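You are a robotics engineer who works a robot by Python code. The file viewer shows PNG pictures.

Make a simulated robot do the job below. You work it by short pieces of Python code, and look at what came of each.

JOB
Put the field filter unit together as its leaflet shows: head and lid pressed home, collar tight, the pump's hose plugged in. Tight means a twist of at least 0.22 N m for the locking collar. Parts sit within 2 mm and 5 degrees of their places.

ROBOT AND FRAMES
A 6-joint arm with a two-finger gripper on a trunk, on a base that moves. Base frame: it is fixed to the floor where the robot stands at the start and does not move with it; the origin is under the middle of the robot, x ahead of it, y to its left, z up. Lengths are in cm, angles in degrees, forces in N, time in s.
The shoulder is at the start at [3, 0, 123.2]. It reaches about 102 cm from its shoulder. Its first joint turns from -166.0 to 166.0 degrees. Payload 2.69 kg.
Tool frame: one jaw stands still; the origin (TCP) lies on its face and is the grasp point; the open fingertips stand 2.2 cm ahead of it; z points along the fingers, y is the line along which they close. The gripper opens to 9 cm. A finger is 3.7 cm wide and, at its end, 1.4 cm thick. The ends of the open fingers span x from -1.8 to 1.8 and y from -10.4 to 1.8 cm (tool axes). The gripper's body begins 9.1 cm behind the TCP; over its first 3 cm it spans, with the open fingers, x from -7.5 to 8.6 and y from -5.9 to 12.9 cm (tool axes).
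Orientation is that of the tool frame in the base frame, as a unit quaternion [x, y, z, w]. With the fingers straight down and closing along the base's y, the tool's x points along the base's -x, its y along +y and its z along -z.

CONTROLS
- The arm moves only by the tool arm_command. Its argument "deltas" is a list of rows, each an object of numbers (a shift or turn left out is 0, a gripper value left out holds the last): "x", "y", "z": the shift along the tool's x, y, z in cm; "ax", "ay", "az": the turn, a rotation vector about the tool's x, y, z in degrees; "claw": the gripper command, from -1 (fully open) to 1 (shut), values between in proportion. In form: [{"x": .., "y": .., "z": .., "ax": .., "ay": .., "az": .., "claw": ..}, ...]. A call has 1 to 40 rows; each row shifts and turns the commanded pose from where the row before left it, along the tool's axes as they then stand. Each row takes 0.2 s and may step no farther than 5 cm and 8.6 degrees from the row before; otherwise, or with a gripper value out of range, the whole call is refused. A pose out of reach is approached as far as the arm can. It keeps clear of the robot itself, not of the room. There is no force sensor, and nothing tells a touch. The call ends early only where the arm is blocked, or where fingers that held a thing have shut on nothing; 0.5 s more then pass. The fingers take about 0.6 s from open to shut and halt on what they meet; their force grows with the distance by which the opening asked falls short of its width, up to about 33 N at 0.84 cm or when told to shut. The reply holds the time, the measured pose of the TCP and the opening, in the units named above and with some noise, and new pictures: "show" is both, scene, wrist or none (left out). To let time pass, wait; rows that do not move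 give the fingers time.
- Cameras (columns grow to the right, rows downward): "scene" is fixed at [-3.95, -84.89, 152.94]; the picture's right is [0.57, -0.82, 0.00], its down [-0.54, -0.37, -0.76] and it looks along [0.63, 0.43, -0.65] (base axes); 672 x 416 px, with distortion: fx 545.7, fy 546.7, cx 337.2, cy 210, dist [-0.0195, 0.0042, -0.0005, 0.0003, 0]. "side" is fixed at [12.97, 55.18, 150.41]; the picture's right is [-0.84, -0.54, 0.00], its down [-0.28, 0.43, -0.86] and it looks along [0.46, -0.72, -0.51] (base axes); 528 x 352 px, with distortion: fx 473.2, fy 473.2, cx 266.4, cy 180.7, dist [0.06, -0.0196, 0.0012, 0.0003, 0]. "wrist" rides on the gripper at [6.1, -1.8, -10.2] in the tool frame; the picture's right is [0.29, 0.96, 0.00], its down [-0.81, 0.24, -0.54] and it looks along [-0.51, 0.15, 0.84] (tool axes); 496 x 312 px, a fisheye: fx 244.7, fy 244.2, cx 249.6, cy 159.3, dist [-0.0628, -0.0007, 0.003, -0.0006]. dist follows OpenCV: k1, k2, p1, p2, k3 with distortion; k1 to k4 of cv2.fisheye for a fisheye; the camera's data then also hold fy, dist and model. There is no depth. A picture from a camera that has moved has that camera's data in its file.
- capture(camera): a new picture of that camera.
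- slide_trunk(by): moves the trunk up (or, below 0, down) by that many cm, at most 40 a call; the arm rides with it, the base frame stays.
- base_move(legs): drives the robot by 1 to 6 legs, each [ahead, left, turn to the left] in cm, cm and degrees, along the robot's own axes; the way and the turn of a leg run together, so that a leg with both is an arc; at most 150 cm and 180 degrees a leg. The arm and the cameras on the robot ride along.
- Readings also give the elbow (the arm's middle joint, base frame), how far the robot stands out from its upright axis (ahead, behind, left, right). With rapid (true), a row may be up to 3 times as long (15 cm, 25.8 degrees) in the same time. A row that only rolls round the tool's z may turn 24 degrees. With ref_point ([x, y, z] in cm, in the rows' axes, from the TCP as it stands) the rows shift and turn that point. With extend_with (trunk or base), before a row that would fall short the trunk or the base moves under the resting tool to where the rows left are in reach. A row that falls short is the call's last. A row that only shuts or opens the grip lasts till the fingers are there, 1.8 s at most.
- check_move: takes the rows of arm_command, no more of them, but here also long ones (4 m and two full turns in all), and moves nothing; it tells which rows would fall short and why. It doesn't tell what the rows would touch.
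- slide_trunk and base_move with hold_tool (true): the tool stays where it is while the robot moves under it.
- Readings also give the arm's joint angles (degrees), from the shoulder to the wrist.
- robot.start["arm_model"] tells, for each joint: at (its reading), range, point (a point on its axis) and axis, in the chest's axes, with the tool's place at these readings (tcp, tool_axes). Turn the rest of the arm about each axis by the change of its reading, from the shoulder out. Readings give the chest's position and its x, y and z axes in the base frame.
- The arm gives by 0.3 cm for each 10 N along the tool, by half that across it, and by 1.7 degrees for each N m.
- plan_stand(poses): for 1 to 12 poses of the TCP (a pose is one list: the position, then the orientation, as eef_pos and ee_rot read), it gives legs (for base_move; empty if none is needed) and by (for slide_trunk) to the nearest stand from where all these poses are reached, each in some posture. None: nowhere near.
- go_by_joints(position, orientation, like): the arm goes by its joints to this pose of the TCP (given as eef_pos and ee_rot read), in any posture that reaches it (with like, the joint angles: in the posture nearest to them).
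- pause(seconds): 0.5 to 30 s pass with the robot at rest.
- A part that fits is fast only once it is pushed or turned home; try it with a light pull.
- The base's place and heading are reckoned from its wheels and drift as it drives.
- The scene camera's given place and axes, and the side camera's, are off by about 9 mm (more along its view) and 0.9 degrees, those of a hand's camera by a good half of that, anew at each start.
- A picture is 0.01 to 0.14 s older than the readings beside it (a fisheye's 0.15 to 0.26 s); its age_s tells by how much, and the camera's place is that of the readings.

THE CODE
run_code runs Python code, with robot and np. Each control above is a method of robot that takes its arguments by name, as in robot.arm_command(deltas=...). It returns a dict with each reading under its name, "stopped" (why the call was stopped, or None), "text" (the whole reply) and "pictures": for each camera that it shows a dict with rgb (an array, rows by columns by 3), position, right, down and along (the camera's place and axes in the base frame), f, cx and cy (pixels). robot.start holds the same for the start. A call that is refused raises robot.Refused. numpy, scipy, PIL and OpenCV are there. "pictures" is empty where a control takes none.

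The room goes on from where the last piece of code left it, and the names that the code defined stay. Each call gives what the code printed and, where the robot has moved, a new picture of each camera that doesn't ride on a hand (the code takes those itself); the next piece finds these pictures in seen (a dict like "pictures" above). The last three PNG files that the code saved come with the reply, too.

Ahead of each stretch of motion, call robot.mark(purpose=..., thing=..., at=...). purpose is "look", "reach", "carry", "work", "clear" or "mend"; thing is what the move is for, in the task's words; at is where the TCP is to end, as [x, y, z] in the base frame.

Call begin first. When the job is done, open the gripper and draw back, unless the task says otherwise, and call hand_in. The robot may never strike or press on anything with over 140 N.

Request:
begin()

```text
The code runs in /workdir/runs/start0.
time_s: 0.0
eef_pos: [5.42, -45.88, 110.7]
ee_rot: [0.0, 1.0, 0.001, 0.001]
opening: 9.0
joint angles: [87.1, 20.3, 0.0, 117.8, 0.0, 41.8, -87.2]
elbow: [3.74, -17.83, 159.87]
trunk travel left (down, up): [-30.1, 23.9]
robot x, y, heading: [-0.3, 0.15, -0.1]
stands out: [27.0, 27.0, 27.0, 56.7]
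chest position: [0.09, -0.29, 123.2]
chest axes: [[1.0, 0.0, -0.0005], [0.0, 1.0, 0.0023], [0.0005, -0.0023, 1.0]]
at 0 s; pictures: scene, side
```

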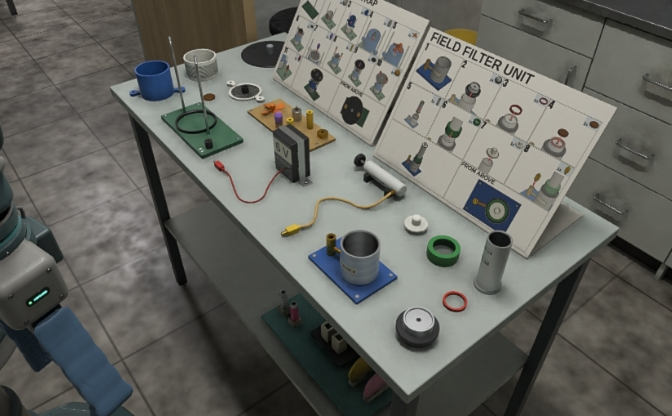

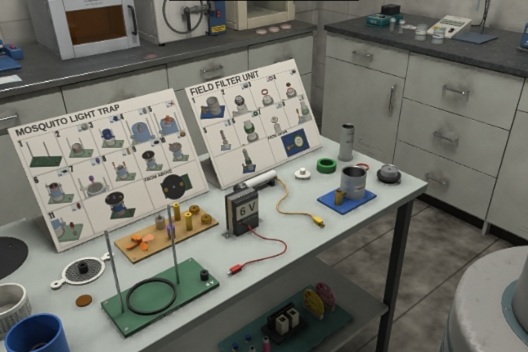

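```python
from PIL import Image
import cv2, os
print(os.getcwd())
print({k:v for k,v in robot.start.items() if k not in('pictures',)})
def crop(pic,box,s,name):
    im=Image.fromarray(pic['rgb'] if isinstance(pic,dict) else pic).crop(box)
    im=im.resize((int(im.width*s),int(im.height*s)),Image.BICUBIC); im.save(name)
P=robot.start['pictures']
for k,v in P.items(): print(k,{a:b for a,b in v.items() if a!='rgb'})
crop(P['scene'],(370,20,630,260),5,'a.png')
crop(P['scene'],(270,140,540,360),5,'b.png')
w=robot.capture(camera='wrist')
print(w['text'])
Image.fromarray(w['pictures']['wrist']['rgb']).save('c.png')
```

```text
/workdir/runs/start0
{'stopped': None, 'text': 'time_s: 0.0\neef_pos: [5.42, -45.88, 110.7]\nee_rot: [0.0, 1.0, 0.001, 0.001]\nopening: 9.0\njoint angles: [87.1, 20.3, 0.0, 117.8, 0.0, 41.8, -87.2]\nelbow: [3.74, -17.83, 159.87]\ntrunk travel left (down, up): [-30.1, 23.9]\nrobot x, y, heading: [-0.3, 0.15, -0.1]\nstands out: [27.0, 27.0, 27.0, 56.7]\nchest position: [0.09, -0.29, 123.2]\nchest axes: [[1.0, 0.0, -0.0005], [0.0, 1.0, 0.0023], [0.0005, -0.0023, 1.0]]', 'time_s': 0.0, 'eef_pos': [5.42, -45.88, 110.7], 'ee_rot': [0.0, 1.0, 0.001, 0.001], 'opening': 9.0, 'joint angles': [87.1, 20.3, 0.0, 117.8, 0.0, 41.8, -87.2], 'elbow': [3.74, -17.83, 159.87], 'trunk travel left (down, up)': [-30.1, 23.9], 'robot x, y, heading': [-0.3, 0.15, -0.1], 'stands out': [27.0, 27.0, 27.0, 56.7], 'chest position': [0.09, -0.29, 123.2], 'chest axes': [[1.0, 0.0, -0.0005], [0.0, 1.0, 0.0023], [0.0005, -0.0023, 1.0]], 'arm_model': {'at': [87.15, 20.29, 0.0, 117.83, -0.01, 41.81, -87.15], 'range': [[-164.0, 164.0], [-84.0, 118.0], [0.0, 0.0], [2.0, 147.0], [-164.0, 164.0], [-115.0, 115.0], [-172.0, 172.0]], 'point': [[2.95, 0.24, -17.24], [2.94, 0.28, 0.07], [3.14, -3.91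, 11.49], [3.8, -17.39, 36.78], [4.35, -28.33, 30.53], [5.2, -45.35, 11.61], [5.21, -45.38, 4.61]], 'axis': [[0.0005, -0.0023, -1.0], [0.9988, 0.0497, 0.0004], [0.0, 0.0, 0.0], [0.9988, 0.0497, 0.0004], [0.0336, -0.6685, -0.743], [0.9988, 0.0498, 0.0003], [0.0005, -0.0035, -1.0]], 'slides': [False, False, False, False, False, False, False], 'tcp': [5.22, -45.44, -12.19], 'tool_axes': [[-1.0, -0.0002, -0.0005], [-0.0002, 1.0, -0.0035], [0.0005, -0.0035, -1.0]]}}
scene {'position': array([ -3.95, -84.89, 152.94]), 'right': array([ 0.5664, -0.8241,  0.    ]), 'down': array([-0.5359, -0.3684, -0.7597]), 'along': array([ 0.6261,  0.4303, -0.6503]), 'f': 545.7, 'cx': 337.2, 'cy': 210.0, 'fy': 546.7, 'dist': array([-0.0195,  0.0042, -0.0005,  0.0003,  0.    ]), 'model': 'radial', 'age_s': 0.047}
wrist {'position': array([ -0.64, -47.7 , 121.  ]), 'right': array([-2.895e-01,  9.573e-01, -1.000e-04]), 'down': array([0.8081, 0.2444, 0.5359]), 'along': array([ 0.513 ,  0.155 , -0.8443]), 'f': 244.7, 'cx': 249.6, 'cy': 159.3, 'fy': 244.2, 'dist': array([-0.0628, -0.0007,  0.003 , -0.0006]), 'model': 'fisheye', 'age_s': 0.189}
side {'position': array([ 12.97,  55.18, 150.41]), 'right': array([-0.8417, -0.54  ,  0.    ]), 'down': array([-0.2756,  0.4296, -0.8599]), 'along': array([ 0.4644, -0.7238, -0.5104]), 'f': 473.2, 'cx': 266.4, 'cy': 180.7, 'fy': 473.2, 'dist': array([ 0.06  , -0.0196,  0.0012,  0.0003,  0.    ]), 'model': 'radial', 'age_s': 0.025}
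taken
at 0 s; pictures: a.png, b.png, c.png
```

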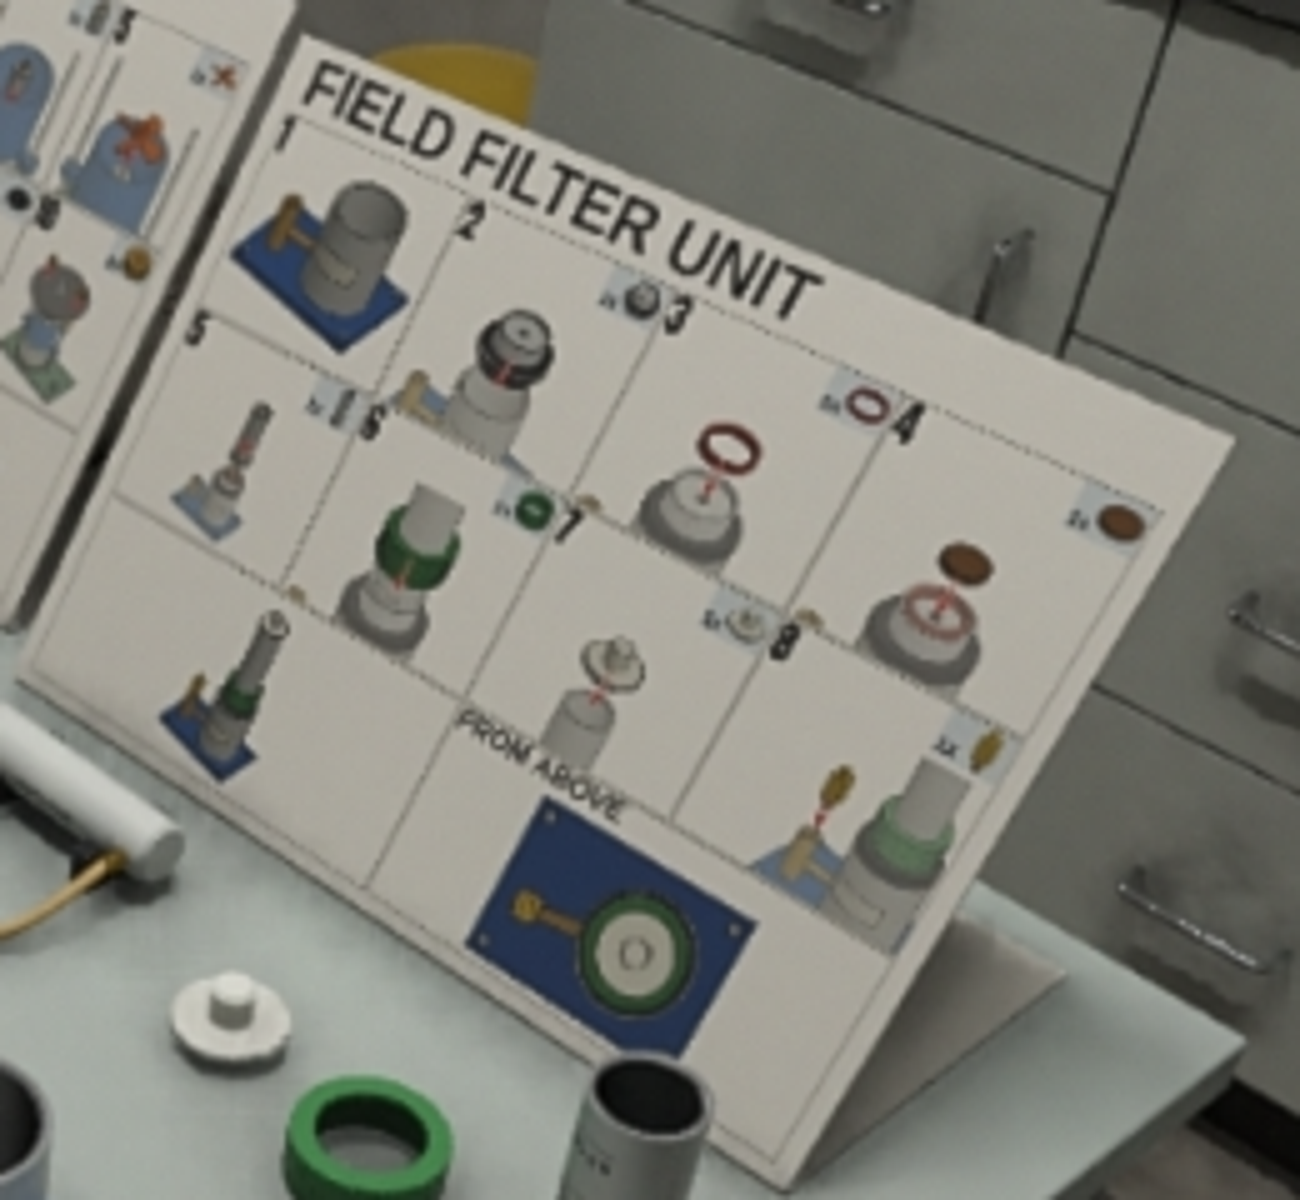

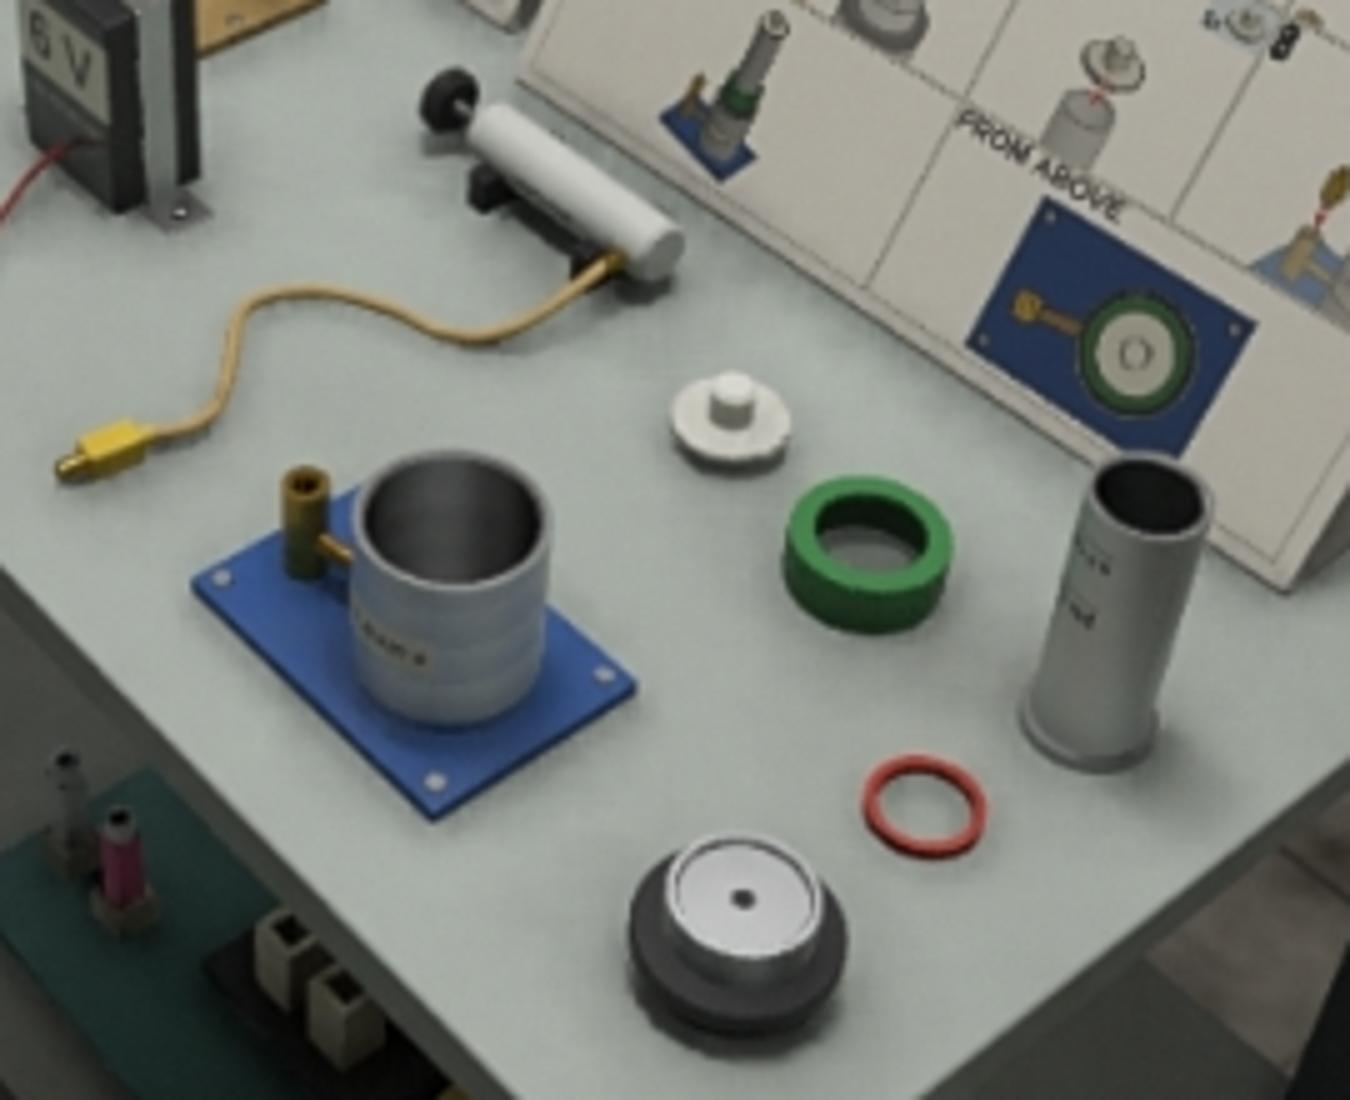

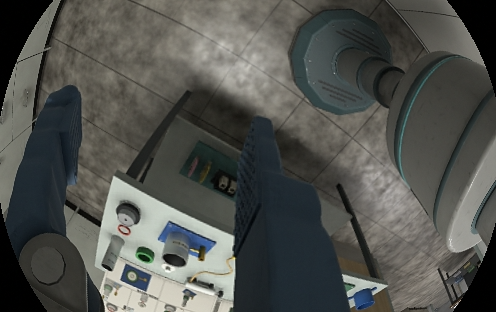

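```python
def avg(cam,n=8):
    ps=[robot.capture(camera=cam)['pictures'][cam] for i in range(n)]
    p=dict(ps[-1]); a=np.mean([q['rgb'].astype(float) for q in ps],0); p['f32']=a; p['rgb']=np.clip(a+.5,0,255).astype(np.uint8)
    for k in ('position','right','down','along'): p[k]=np.mean([q[k] for q in ps],0)
    return p
S0=avg('scene',12); D0=avg('side',12); W0=avg('wrist',8)
crop(S0,(100,20,350,200),5,'a.png')
crop(D0,(0,80,260,352),5,'b.png')
crop(D0,(180,50,440,260),5,'c.png')
print(robot.capture(camera='scene')['text'])
```

```text
taken
at 0 s; pictures: a.png, b.png, c.png
```

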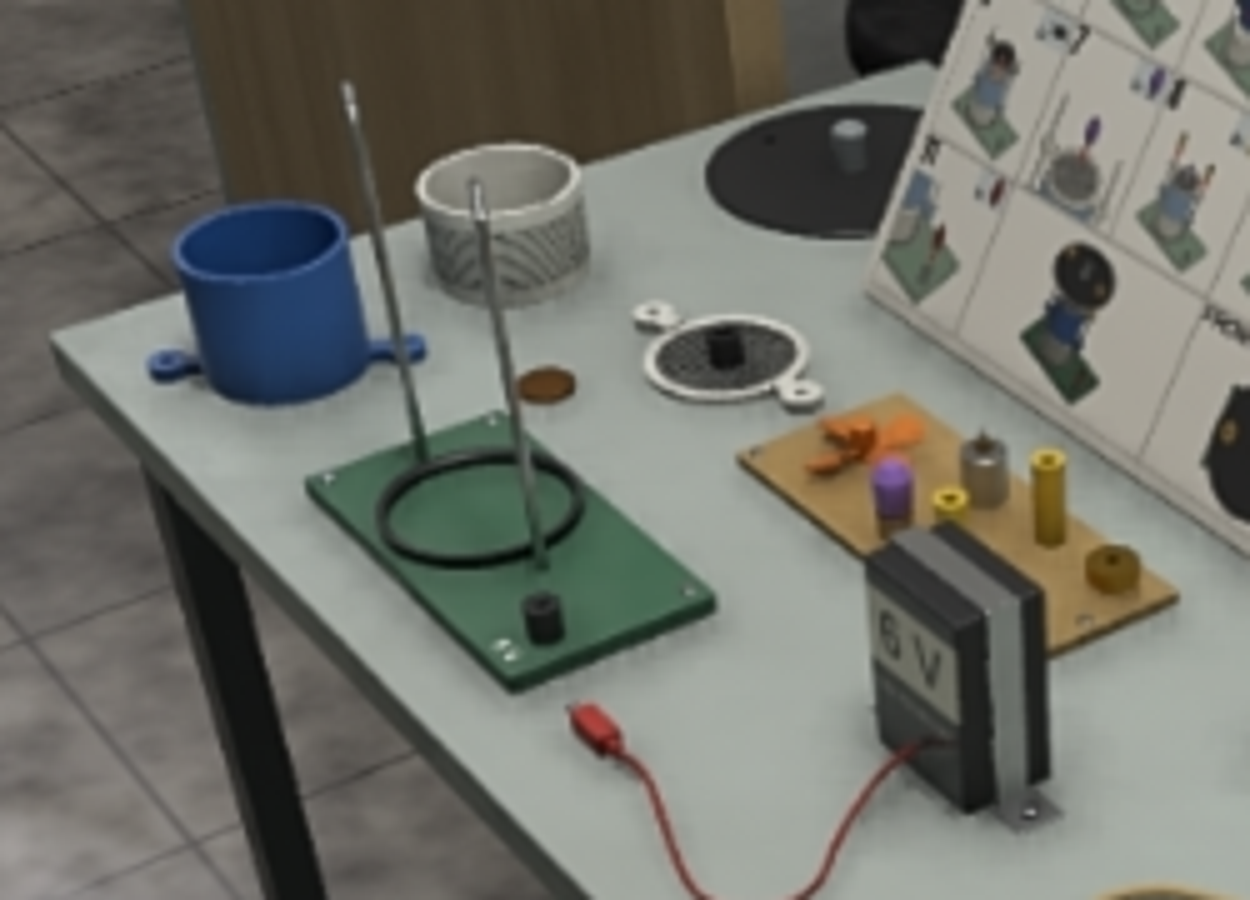

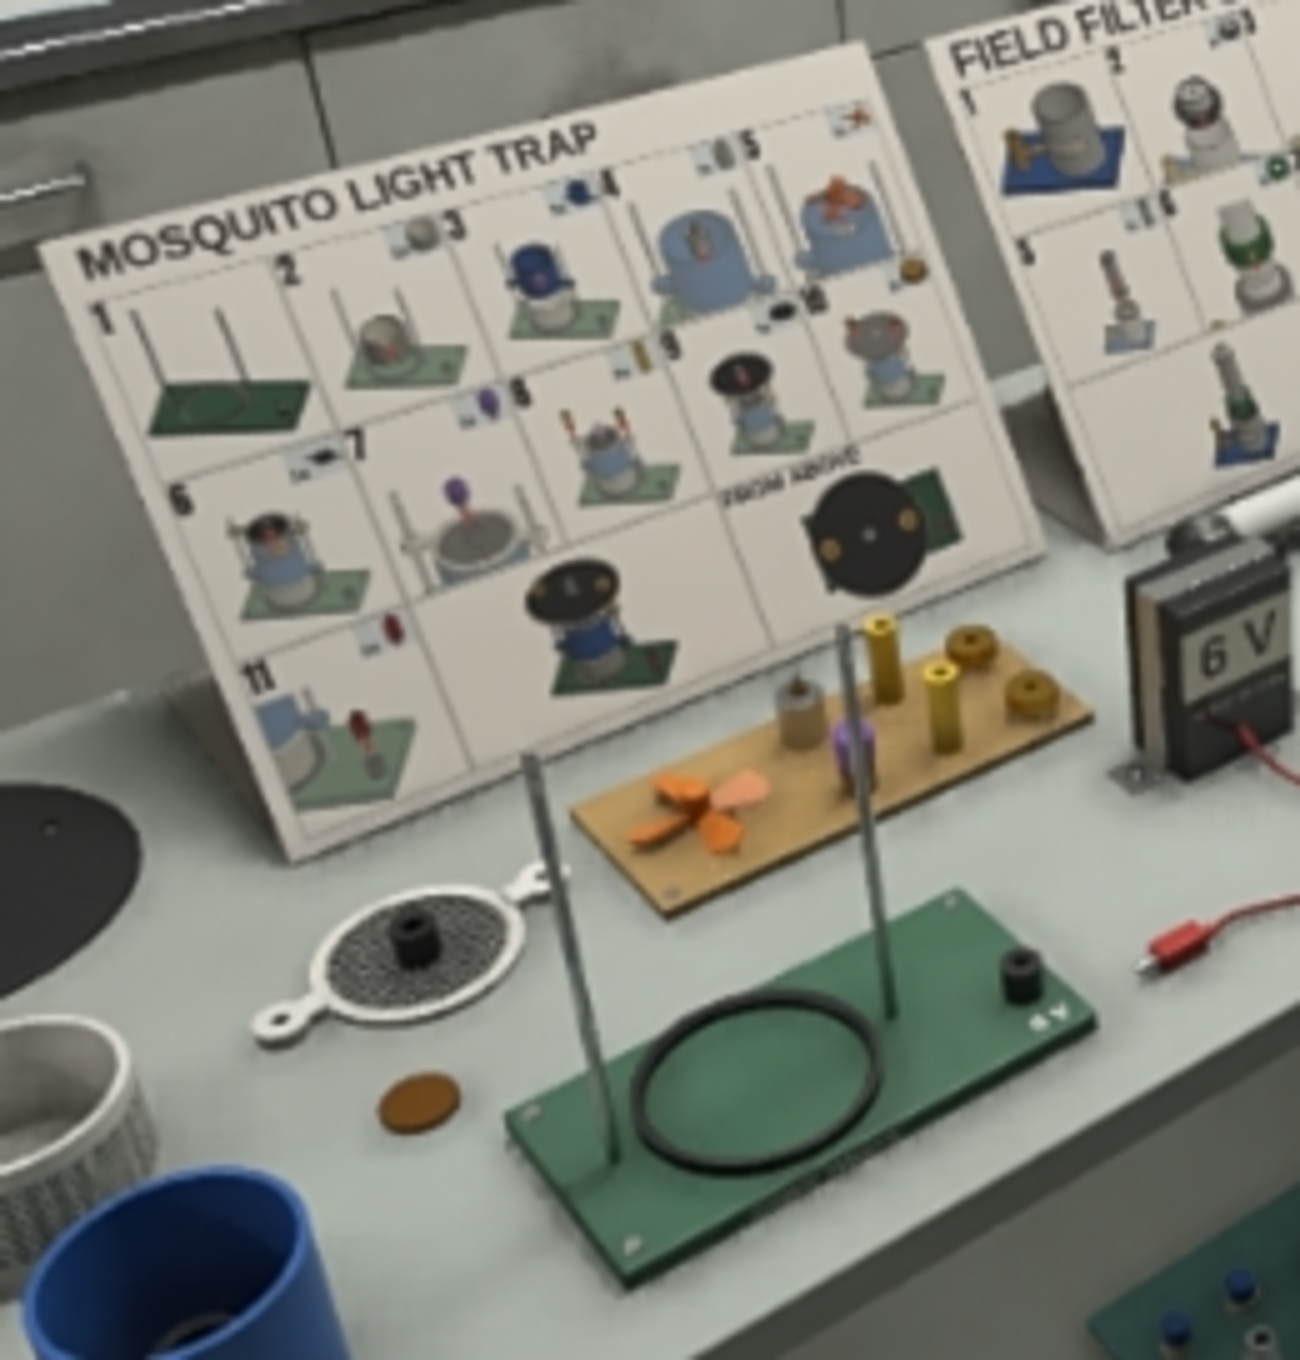

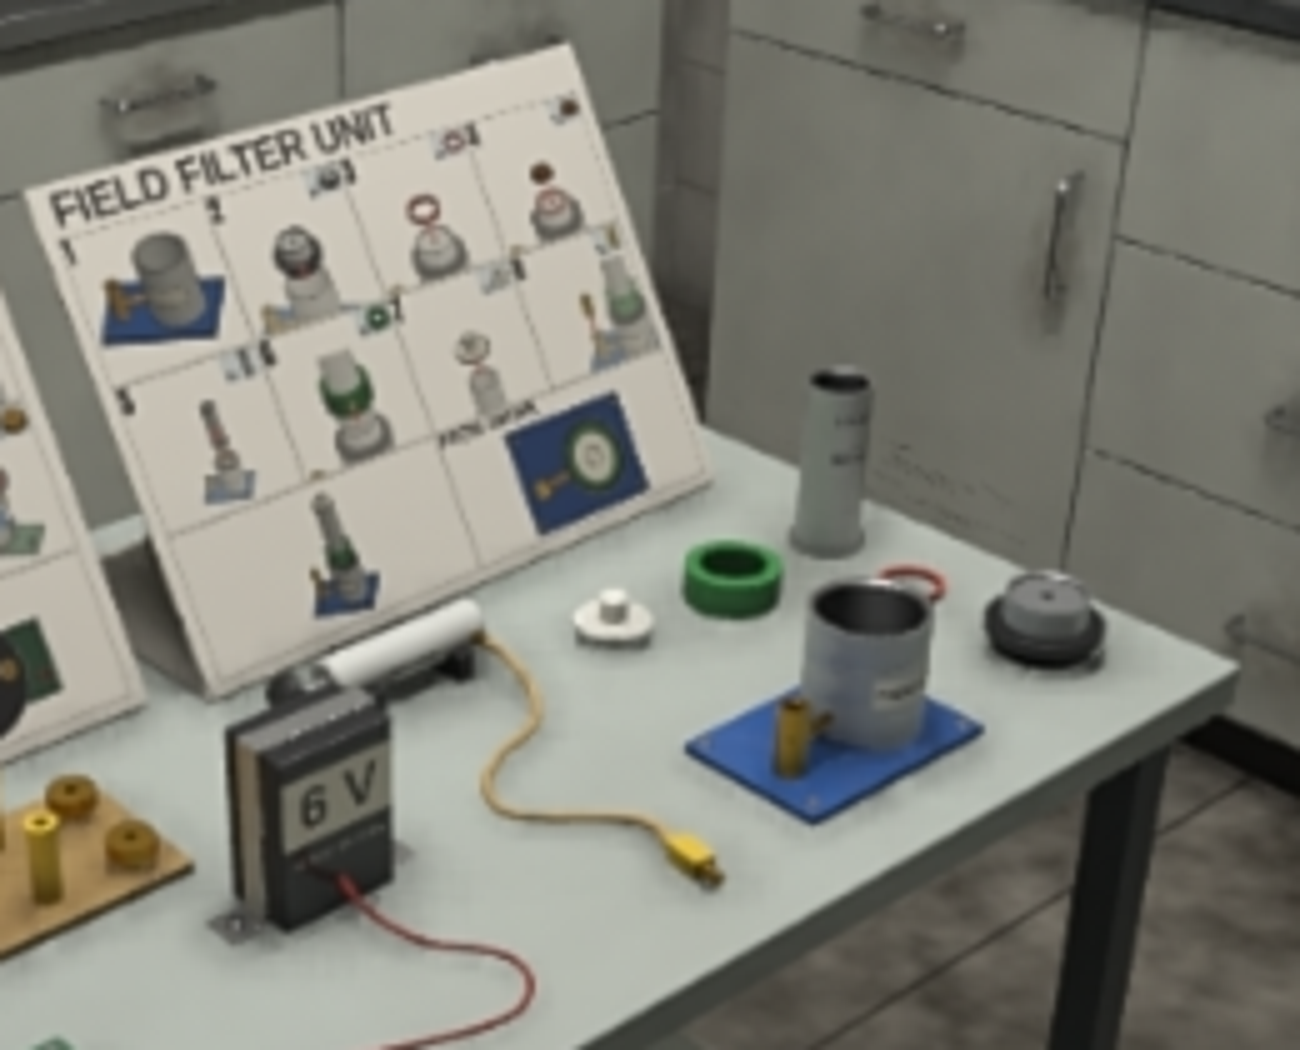

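```python
from scipy.spatial.transform import Rotation as Ro
from scipy.optimize import least_squares
np.set_printoptions(precision=3,suppress=True,linewidth=150)
def Kof(p): return np.array([[p['f'],0,p['cx']],[0,p['fy'],p['cy']],[0,0,1.]])
def Rof(p):
    M=np.array([p['right'],p['down'],p['along']]).T
    u,s,vt=np.linalg.svd(M); return u@vt
def ray(p,uv):
    uv=np.array(uv,float).reshape(-1,1,2)
    if p['model']=='fisheye':
        x=(uv[:,0,0]-p['cx'])/p['f'];y=(uv[:,0,1]-p['cy'])/p['fy'];td=np.hypot(x,y)+1e-12;t=td.copy();k=p['dist']
        for i in range(20): t=td/(1+k[0]*t**2+k[1]*t**4+k[2]*t**6+k[3]*t**8)
        d=np.c_[x/td*np.sin(t),y/td*np.sin(t),np.cos(t)]
    else:
        n=cv2.undistortPoints(uv,Kof(p),np.array(p['dist']))[:,0]
        d=np.c_[n,np.ones(len(n))]; d/=np.linalg.norm(d,axis=1)[:,None]
    return d@Rof(p).T
def proj(p,X):
    X=np.array(X,float).reshape(-1,3); c=(X-p['position'])@Rof(p); k=p['dist']
    if p['model']=='fisheye':
        r=np.hypot(c[:,0],c[:,1])+1e-12;t=np.arctan2(r,c[:,2]);td=t*(1+k[0]*t**2+k[1]*t**4+k[2]*t**6+k[3]*t**8)
        x=c[:,0]/r*td;y=c[:,1]/r*td
    else:
        a=c[:,0]/c[:,2];b=c[:,1]/c[:,2];r2=a*a+b*b;g=1+k[0]*r2+k[1]*r2**2+k[4]*r2**3
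        x=a*g+2*k[2]*a*b+k[3]*(r2+2*a*a);y=b*g+k[2]*(r2+2*b*b)+2*k[3]*a*b
    return np.c_[x*p['f']+p['cx'],y*p['fy']+p['cy']]
def onz(p,uv,z):
    d=ray(p,uv);return p['position']+d*((z-p['position'][2])/d[:,2])[:,None]
def tri(obs):
    A=np.zeros((3,3));b=np.zeros(3)
    for p,uv in obs:
        d=ray(p,uv)[0];M=np.eye(3)-np.outer(d,d);A+=M;b+=M@p['position']
    X=np.linalg.solve(A,b)
    return X,[proj(p,X)[0]-uv for p,uv in obs]
def un(o,s,XY): return np.array(o)+(np.array(XY,float)+.5)/s-.5
sb=lambda *a:un((270,140),5,a); sa=lambda *a:un((100,20),5,a); sl=lambda *a:un((370,20),5,a)
dc=lambda *a:un((180,50),5,a); db=lambda *a:un((0,80),5,a)
C={'plateA':(sb(192,581),dc(815,814)),'plateB':(sb(434,808),dc(983,724)),'port':(sb(306,483),dc(793,704)),
'cup':(sb(453,519),dc(872,604)),'head':(sb(743,898),dc(1047,595)),'ring':(sb(925,805),dc(911,583)),'tube':(sb(1149,497),dc(840,378)),
'collar':(sb(869,532),dc(733,563)),'lid':(sb(733,386),dc(613,597)),'plugtip':(sb(62,470),dc(716,877)),'disc':(sa(546,383),db(420,1101)),
'gA':(sa(306,484),db(628,1276)),'gB':(sa(513,678),db(1097,1012)),'gC':(sa(716,594),db(958,887)),'gD':(sa(498,410),db(504,1113)),
'rod1':(sa(348,88),db(529,757)),'rod2':(sa(475,183),db(843,627)),'lfTL':(sl(303,35),dc(25,190)),'lfTR':(sl(1234,436),dc(570,43)),'lfBR':(sl(785,1188),dc(711,482)),'lfBL':(sl(17,678),dc(209,698)),
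'woodA':(sa(738,457),db(670,912)),'woodB':(sa(900,394),db(571,813))}
for k,(a,b) in C.items():
    X,r=tri([(S0,a),(D0,b)]);print(k,X,r)
crop(W0,(80,150,260,312),7,'a.png')
```

```text
plateA [ 51.125 -40.365  81.167] [array([-0.704,  1.1  ]), array([-0.616, -0.712])]
plateB [ 47.21  -53.491  81.035] [array([-0.878,  1.374]), array([-0.692, -0.75 ])]
port [ 54.154 -43.378  85.299] [array([-0.824,  1.381]), array([-0.695, -0.873])]
cup [ 53.028 -50.327  88.28 ] [array([-0.677,  1.165]), array([-0.53 , -0.677])]
head [ 47.971 -64.657  83.563] [array([-0.607,  1.006]), array([-0.433, -0.486])]
ring [ 57.07  -67.063  80.621] [array([-0.847,  1.472]), array([-0.592, -0.749])]
tube [ 64.103 -70.155  91.307] [array([-0.61 ,  1.165]), array([-0.371, -0.595])]
collar [ 65.905 -60.299  82.612] [array([-1.005,  1.846]), array([-0.724, -1.053])]
lid [ 69.871 -52.463  82.853] [array([-1.156,  2.18 ]), array([-0.894, -1.36 ])]
plugtip [ 52.976 -32.704  81.188] [array([-0.854,  1.331]), array([-0.794, -0.947])]
disc [82.164 15.804 81.754] [array([-1.403,  2.903]), array([-2.236, -3.594])]
gA [67.821 17.992 82.24 ] [array([-1.285,  2.197]), array([-1.941, -2.895])]
gB [61.98  -2.231 81.955] [array([-1.333,  2.171]), array([-1.627, -2.24 ])]
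gC [72.178 -5.301 81.998] [array([-1.275,  2.392]), array([-1.571, -2.371])]
gD [78.031 14.951 82.45 ] [array([-1.312,  2.61 ]), array([-2.04 , -3.221])]
rod1 [ 72.476  14.42  101.673] [array([-1.153,  3.086]), array([-2.153, -3.73 ])]
rod2 [ 68.955   2.624 101.583] [array([-1.149,  2.884]), array([-1.751, -3.042])]
lfTL [ 99.234 -37.454 106.908] [array([-1.303,  3.968]), array([-1.132, -2.939])]
lfTR [ 88.148 -77.936 106.551] [array([-1.508,  3.225]), array([-0.586, -1.685])]
lfBR [ 74.035 -73.588  80.389] [array([-1.238,  2.303]), array([-0.774, -1.228])]
lfBL [ 85.115 -33.309  80.882] [array([-1.095,  2.289]), array([-1.044, -1.763])]
woodA [82.265  2.41  81.722] [array([-1.386,  2.888]), array([-1.915, -3.095])]
woodB [91.751 -0.346 81.623] [array([-1.506,  3.427]), array([-2.089, -3.564])]
at 0 s; pictures: a.png
```

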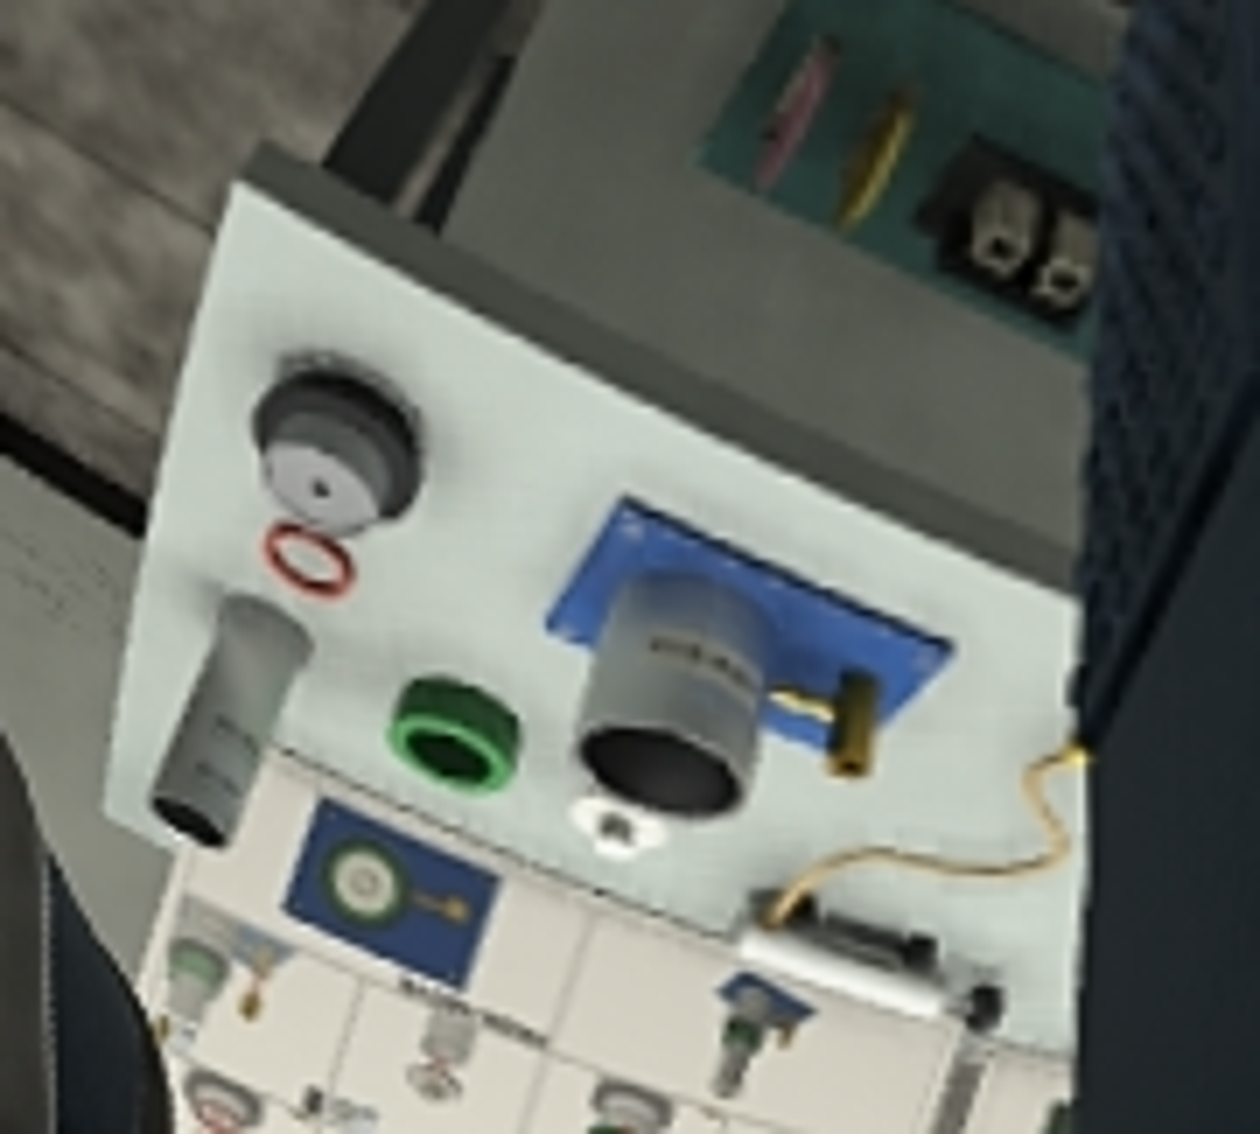

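```python
src=np.float32([sl(303,35),sl(1234,436),sl(785,1188),sl(17,678)])
H=cv2.getPerspectiveTransform(src,np.float32([[0,0],[1470,0],[1470,1040],[0,1040]]))
Image.fromarray(cv2.warpPerspective(S0['rgb'],H,(1470,1040),flags=cv2.INTER_LANCZOS4)).save('a.png')
def gam(a,g=0.6): return (255*(a/255.)**g).astype(np.uint8)
crop(gam(S0['rgb']),(0,150,200,416),4,'b.png')
crop(gam(W0['rgb']),(0,0,496,312),3,'c.png')
```

```text
at 0 s; pictures: a.png, b.png, c.png
```

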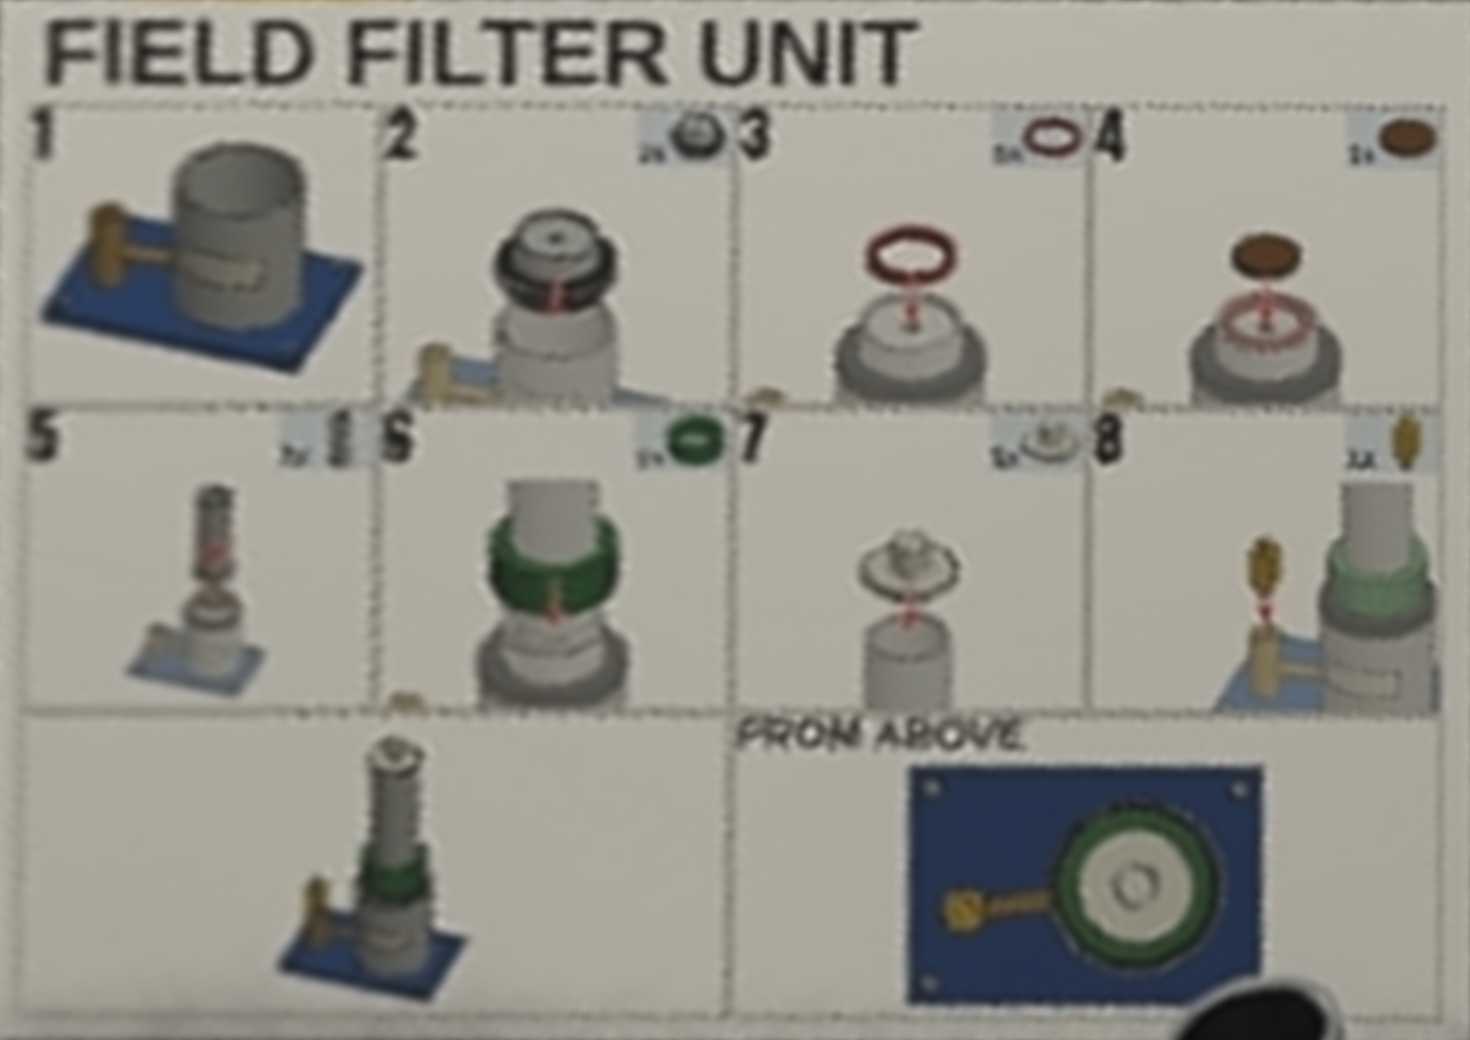

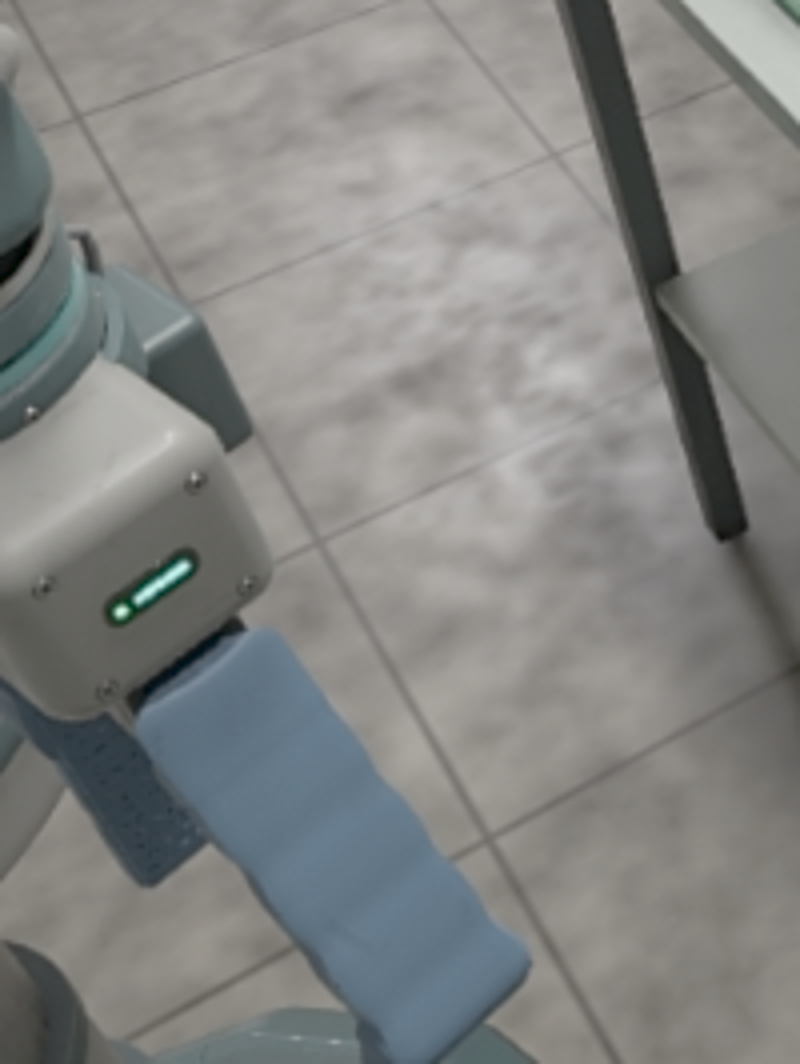

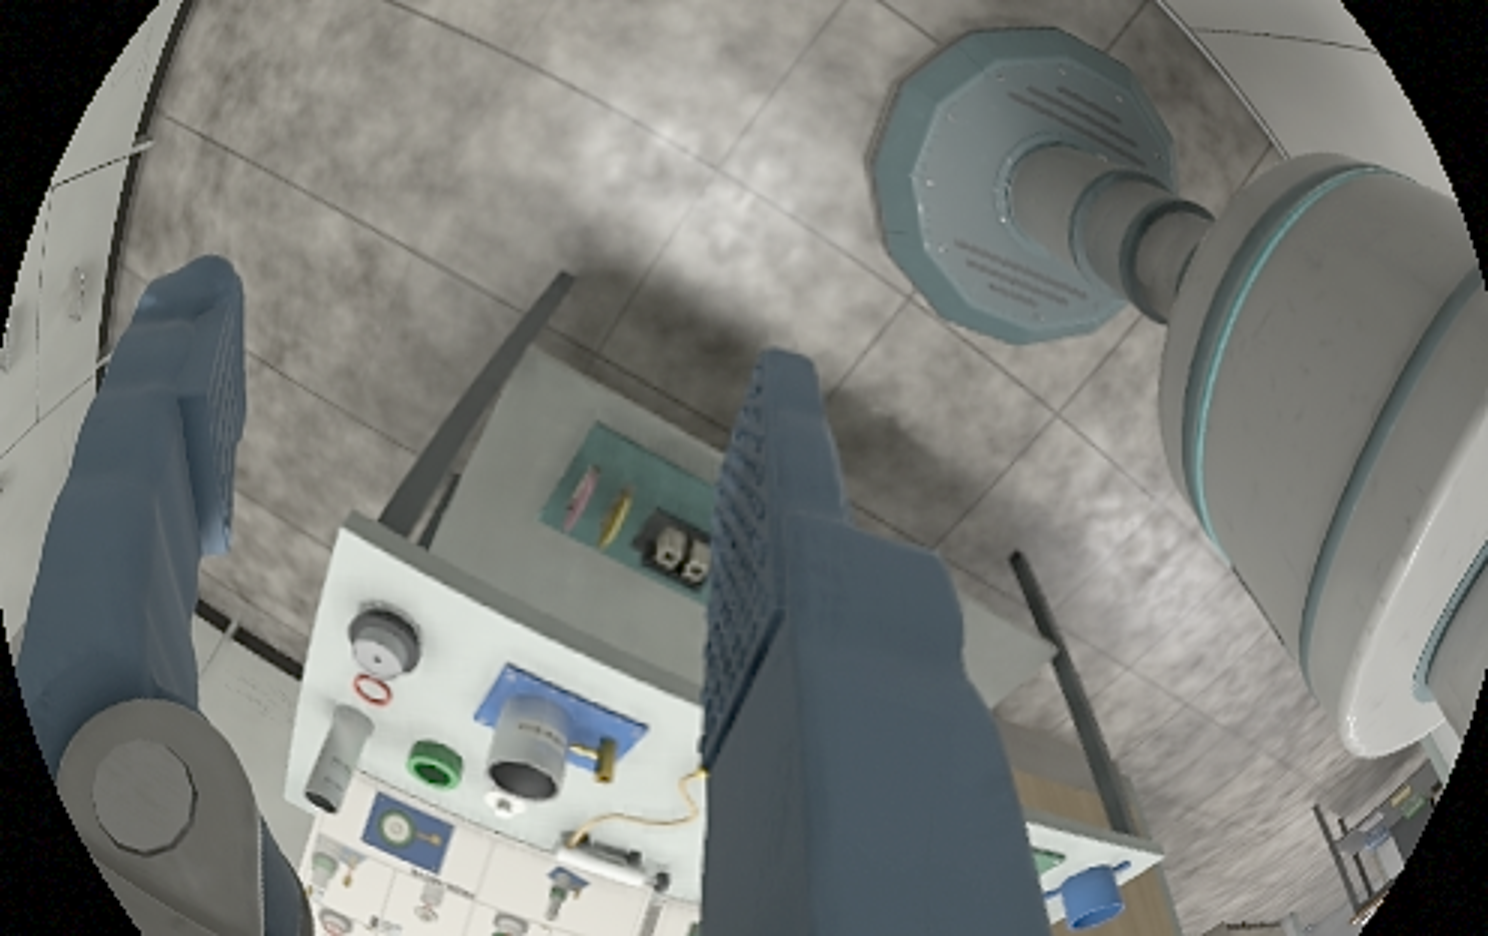

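```python
st=robot.start
R0=Ro.from_quat(st['ee_rot']).as_matrix(); p0=np.array(st['eef_pos'])
w=st['pictures']['wrist']
print(R0.T@(w['position']-p0),R0.T@Rof(w))
WT=dict(W0); WT['position']=np.array([6.1,-1.8,-10.2]); M=R0.T@Rof(w); WT['right'],WT['down'],WT['along']=M.T
def planeview(p,o,u,v,ur,vr,s,img=None,grid=1):
    us=np.arange(ur[0],ur[1],1/s);vs=np.arange(vr[0],vr[1],1/s);U,V=np.meshgrid(us,vs)
    X=np.array(o)+U[...,None]*np.array(u)+V[...,None]*np.array(v)
    m=proj(p,X.reshape(-1,3)).reshape(*U.shape,2).astype(np.float32)
    out=cv2.remap(p['rgb'] if img is None else img,m[...,0],m[...,1],cv2.INTER_CUBIC)
    if grid:
        o2=out.copy()
        for a in np.arange(np.ceil(ur[0]/grid)*grid,ur[1],grid):
            x=int(round((a-ur[0])*s));cv2.line(o2,(x,0),(x,len(vs)),(255,255,0),1);cv2.putText(out,'%g'%a,(x+2,12),0,.4,(255,0,0),1);cv2.putText(o2,'%g'%a,(x+2,12),0,.4,(255,0,0),1)
        for a in np.arange(np.ceil(vr[0]/grid)*grid,vr[1],grid):
            y=int(round((a-vr[0])*s));cv2.line(o2,(0,y),(len(us),y),(255,255,0),1);cv2.putText(out,'%g'%a,(2,y-2),0,.4,(255,0,0),1);cv2.putText(o2,'%g'%a,(2,y-2),0,.4,(255,0,0),1)
        out=cv2.addWeighted(out,.75,o2,.25,0)
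    return out
Image.fromarray(planeview(WT,[1.85,0,0],[0,1,0],[0,0,1],(-13,6),(-11,5),60,gam(W0['rgb']))).save('a.png')
# scene cam in tool frame
ST=dict(S0);ST['position']=R0.T@(S0['position']-p0);ST['right'],ST['down'],ST['along']=(R0.T@Rof(S0)).T
print(ST['position'])
```

```text
[  6.039  -1.799 -10.316] [[ 0.289 -0.809 -0.511]
 [ 0.957  0.245  0.153]
 [ 0.001 -0.534  0.846]]
[  9.285 -38.925 -42.337]
at 0 s; pictures: a.png
```

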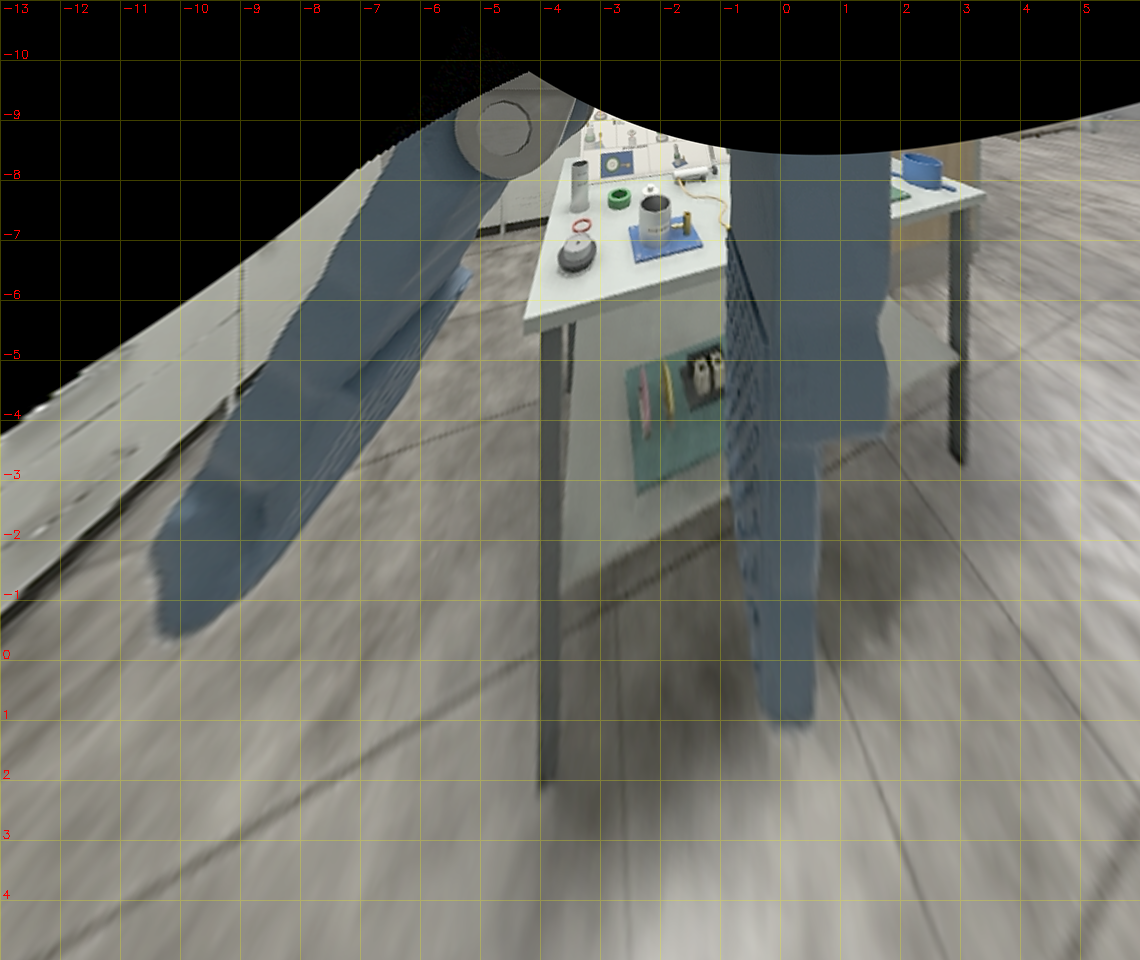

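```python
AM=st['arm_model']; JI=[0,1,3,4,5,6]
AT=np.array(AM['at']);PT=np.array(AM['point']);AX=np.array(AM['axis']);RG=np.array(AM['range'])[JI]
def fk(q):
    R=np.eye(3);t=np.zeros(3);pts=[]
    for a,j in zip(q,JI):
        pts.append(R@PT[j]+t)
        Rj=Ro.from_rotvec(AX[j]/np.linalg.norm(AX[j])*np.radians(a-AT[j])).as_matrix()
        t=t+R@(PT[j]-Rj@PT[j]);R=R@Rj
    return R@np.array(AM['tcp'])+t,R@np.array(AM['tool_axes']).T,np.array(pts)
def Rz(a): return Ro.from_euler('z',a,degrees=True).as_matrix()
def Ry(a): return Ro.from_euler('y',a,degrees=True).as_matrix()
def Rx(a): return Ro.from_euler('x',a,degrees=True).as_matrix()
RD=np.diag([-1.,1,-1])
def ori(yaw,tilt=0,roll=0):
    # yaw: azimuth of tool -x; tilt>0: fingers point outward along that azimuth (camera below); tilt<0: camera above
    return Rz(yaw)@Ry(-tilt)@RD@Rx(roll)
def ik(p,R,q0,cp,cR=np.eye(3)):
    pl=cR.T@(np.array(p)-cp);Rl=cR.T@R
    def f(q):
        a,b,_=fk(q);return np.r_[a-pl,20*Ro.from_matrix(b.T@Rl).as_rotvec()]
    s=least_squares(f,q0,method='lm');return s.x,np.abs(s.fun).max()
print(ori(0,45))
print('table corners',onz(S0,[(407,394),(110,88),(618,228)],80.2))
for b in [(20,-22),(20,-26),(17,-22),(22,-18)]:
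  for zc in (123.2,110):
    cp=np.array([b[0],b[1],zc]);print('base',cp)
    for n,p,y in [('head',(48,-64.6,84.5),0),('cup',(53,-50.3,91),0),('cuphi',(53,-50.3,108),0),('tube',(64,-70,90),0),('disc',(82,16,82.3),0),('dischi',(82,16,108),0)]:
        q,e=ik(p,ori(y),[20,30,100,0,50,-20],cp);print('  ',n,q.round(0),round(e,2))
```

```text
[[-0.707  0.     0.707]
 [ 0.     1.     0.   ]
 [-0.707  0.    -0.707]]
table corners [[ 37.59  -68.823  80.2  ]
 [ 73.199  45.006  80.2  ]
 [ 93.078 -85.743  80.2  ]]
base [ 20.  -22.  123.2]
   head [ 60.  55. 109.   0.  16. -60.] 0.0
   cup [ 44.  42. 126.   0.  11. -44.] 0.0
   cuphi [ 44.  19. 126.   0.  35. -44.] 0.0
   tube [ 50.  59.  82.   0.  39. -50.] 0.0
   disc [-33.  76.  58.   0.  46.  32.] 0.0
   dischi [-33.  53.  63.   0.  64.  32.] 0.0
base [ 20 -22 110]
   head [ 60.  39. 113.   0.  28. -60.] 0.0
   cup [ 44.  24. 127.   0.  29. -44.] 0.0
   cuphi [ 44.   7. 118.   0.  55. -44.] 0.0
   tube [ 50.  47.  84.   0.  50. -50.] 0.0
   disc [-33.  62.  65.   0.  53.  32.] 0.0
   dischi [-33.  47.  53.   0.  80.  33.] 0.0
base [ 20.  -26.  123.2]
   head [ 57.  54. 115.   0.  11. -57.] 0.0
   cup [ 39.  41. 131.   1.   8. -40.] 0.0
   cuphi [ 39.  16. 131.   0.  33. -39.] 0.0
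   tube [ 47.  56.  89.   0.  34. -47.] 0.0
   disc [-35.  80.  49.   0.  51.  35.] 0.0
   dischi [-35.  57.  55.   0.  68.  35.] 0.0
base [ 20 -26 110]
   head [ 57.  36. 119.   0.  25. -57.] 0.0
   cup [ 39.  21. 132.   0.  27. -39.] 0.0
   cuphi [ 39.   3. 123.   0.  54. -39.] 0.0
   tube [ 47.  43.  91.   0.  46. -47.] 0.0
   disc [-35.  66.  57.   0.  57.  35.] 0.0
   dischi [-35.  53.  43.   0.  84.  35.] 0.0
base [ 17.  -22.  123.2]
   head [ 57.  56. 106.   0.  18. -57.] 0.0
   cup [ 41.  43. 123.   0.  14. -41.] 0.0
   cuphi [ 41.  21. 123.   0.  36. -41.] 0.0
   tube [ 48.  62.  77.   0.  42. -48.] 0.0
   disc [-31.  81.  47.   0.  52.  31.] 0.0
   dischi [-31.  57.  54.   0.  69.  31.] 0.0
base [ 17 -22 110]
   head [ 57.  40. 110.   0.  30. -57.] 0.0
   cup [ 41.  26. 124.   0.  31. -41.] 0.0
   cuphi [ 41.   9. 115.   0.  56. -41.] 0.0
   tube [ 48.  49.  78.   0.  52. -48.] 0.0
   disc [-31.  66.  55.   0.  58.  31.] 0.0
   dischi [-31.  54.  41.   0.  85.  31.] 0.0
base [ 22.  -18.  123.2]
   head [ 64.  57. 104.   0.  19. -64.] 0.0
   cup [ 49.  43. 124.   0.  13. -50.] 0.0
   cuphi [ 49.  21. 124.   0.  36. -49.] 0.0
   tube [ 53.  61.  77.   0.  41. -53.] 0.0
   disc [-31.  71.  70.   0.  39.  30.] 0.0
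   dischi [-31.  47.  75.   0.  58.  30.] 0.0
base [ 22 -18 110]
   head [ 64.  41. 108.   0.  31. -64.] 0.0
   cup [ 49.  25. 125.   0.  30. -49.] 0.0
   cuphi [ 49.   8. 116.   0.  56. -49.] 0.0
   tube [ 53.  49.  79.   0.  52. -53.] 0.0
   disc [-31.  57.  76.   0.  47.  30.] 0.0
   dischi [-31.  40.  66.   0.  74.  31.] 0.0
at 0 s; pictures: none, as the robot has not moved
```

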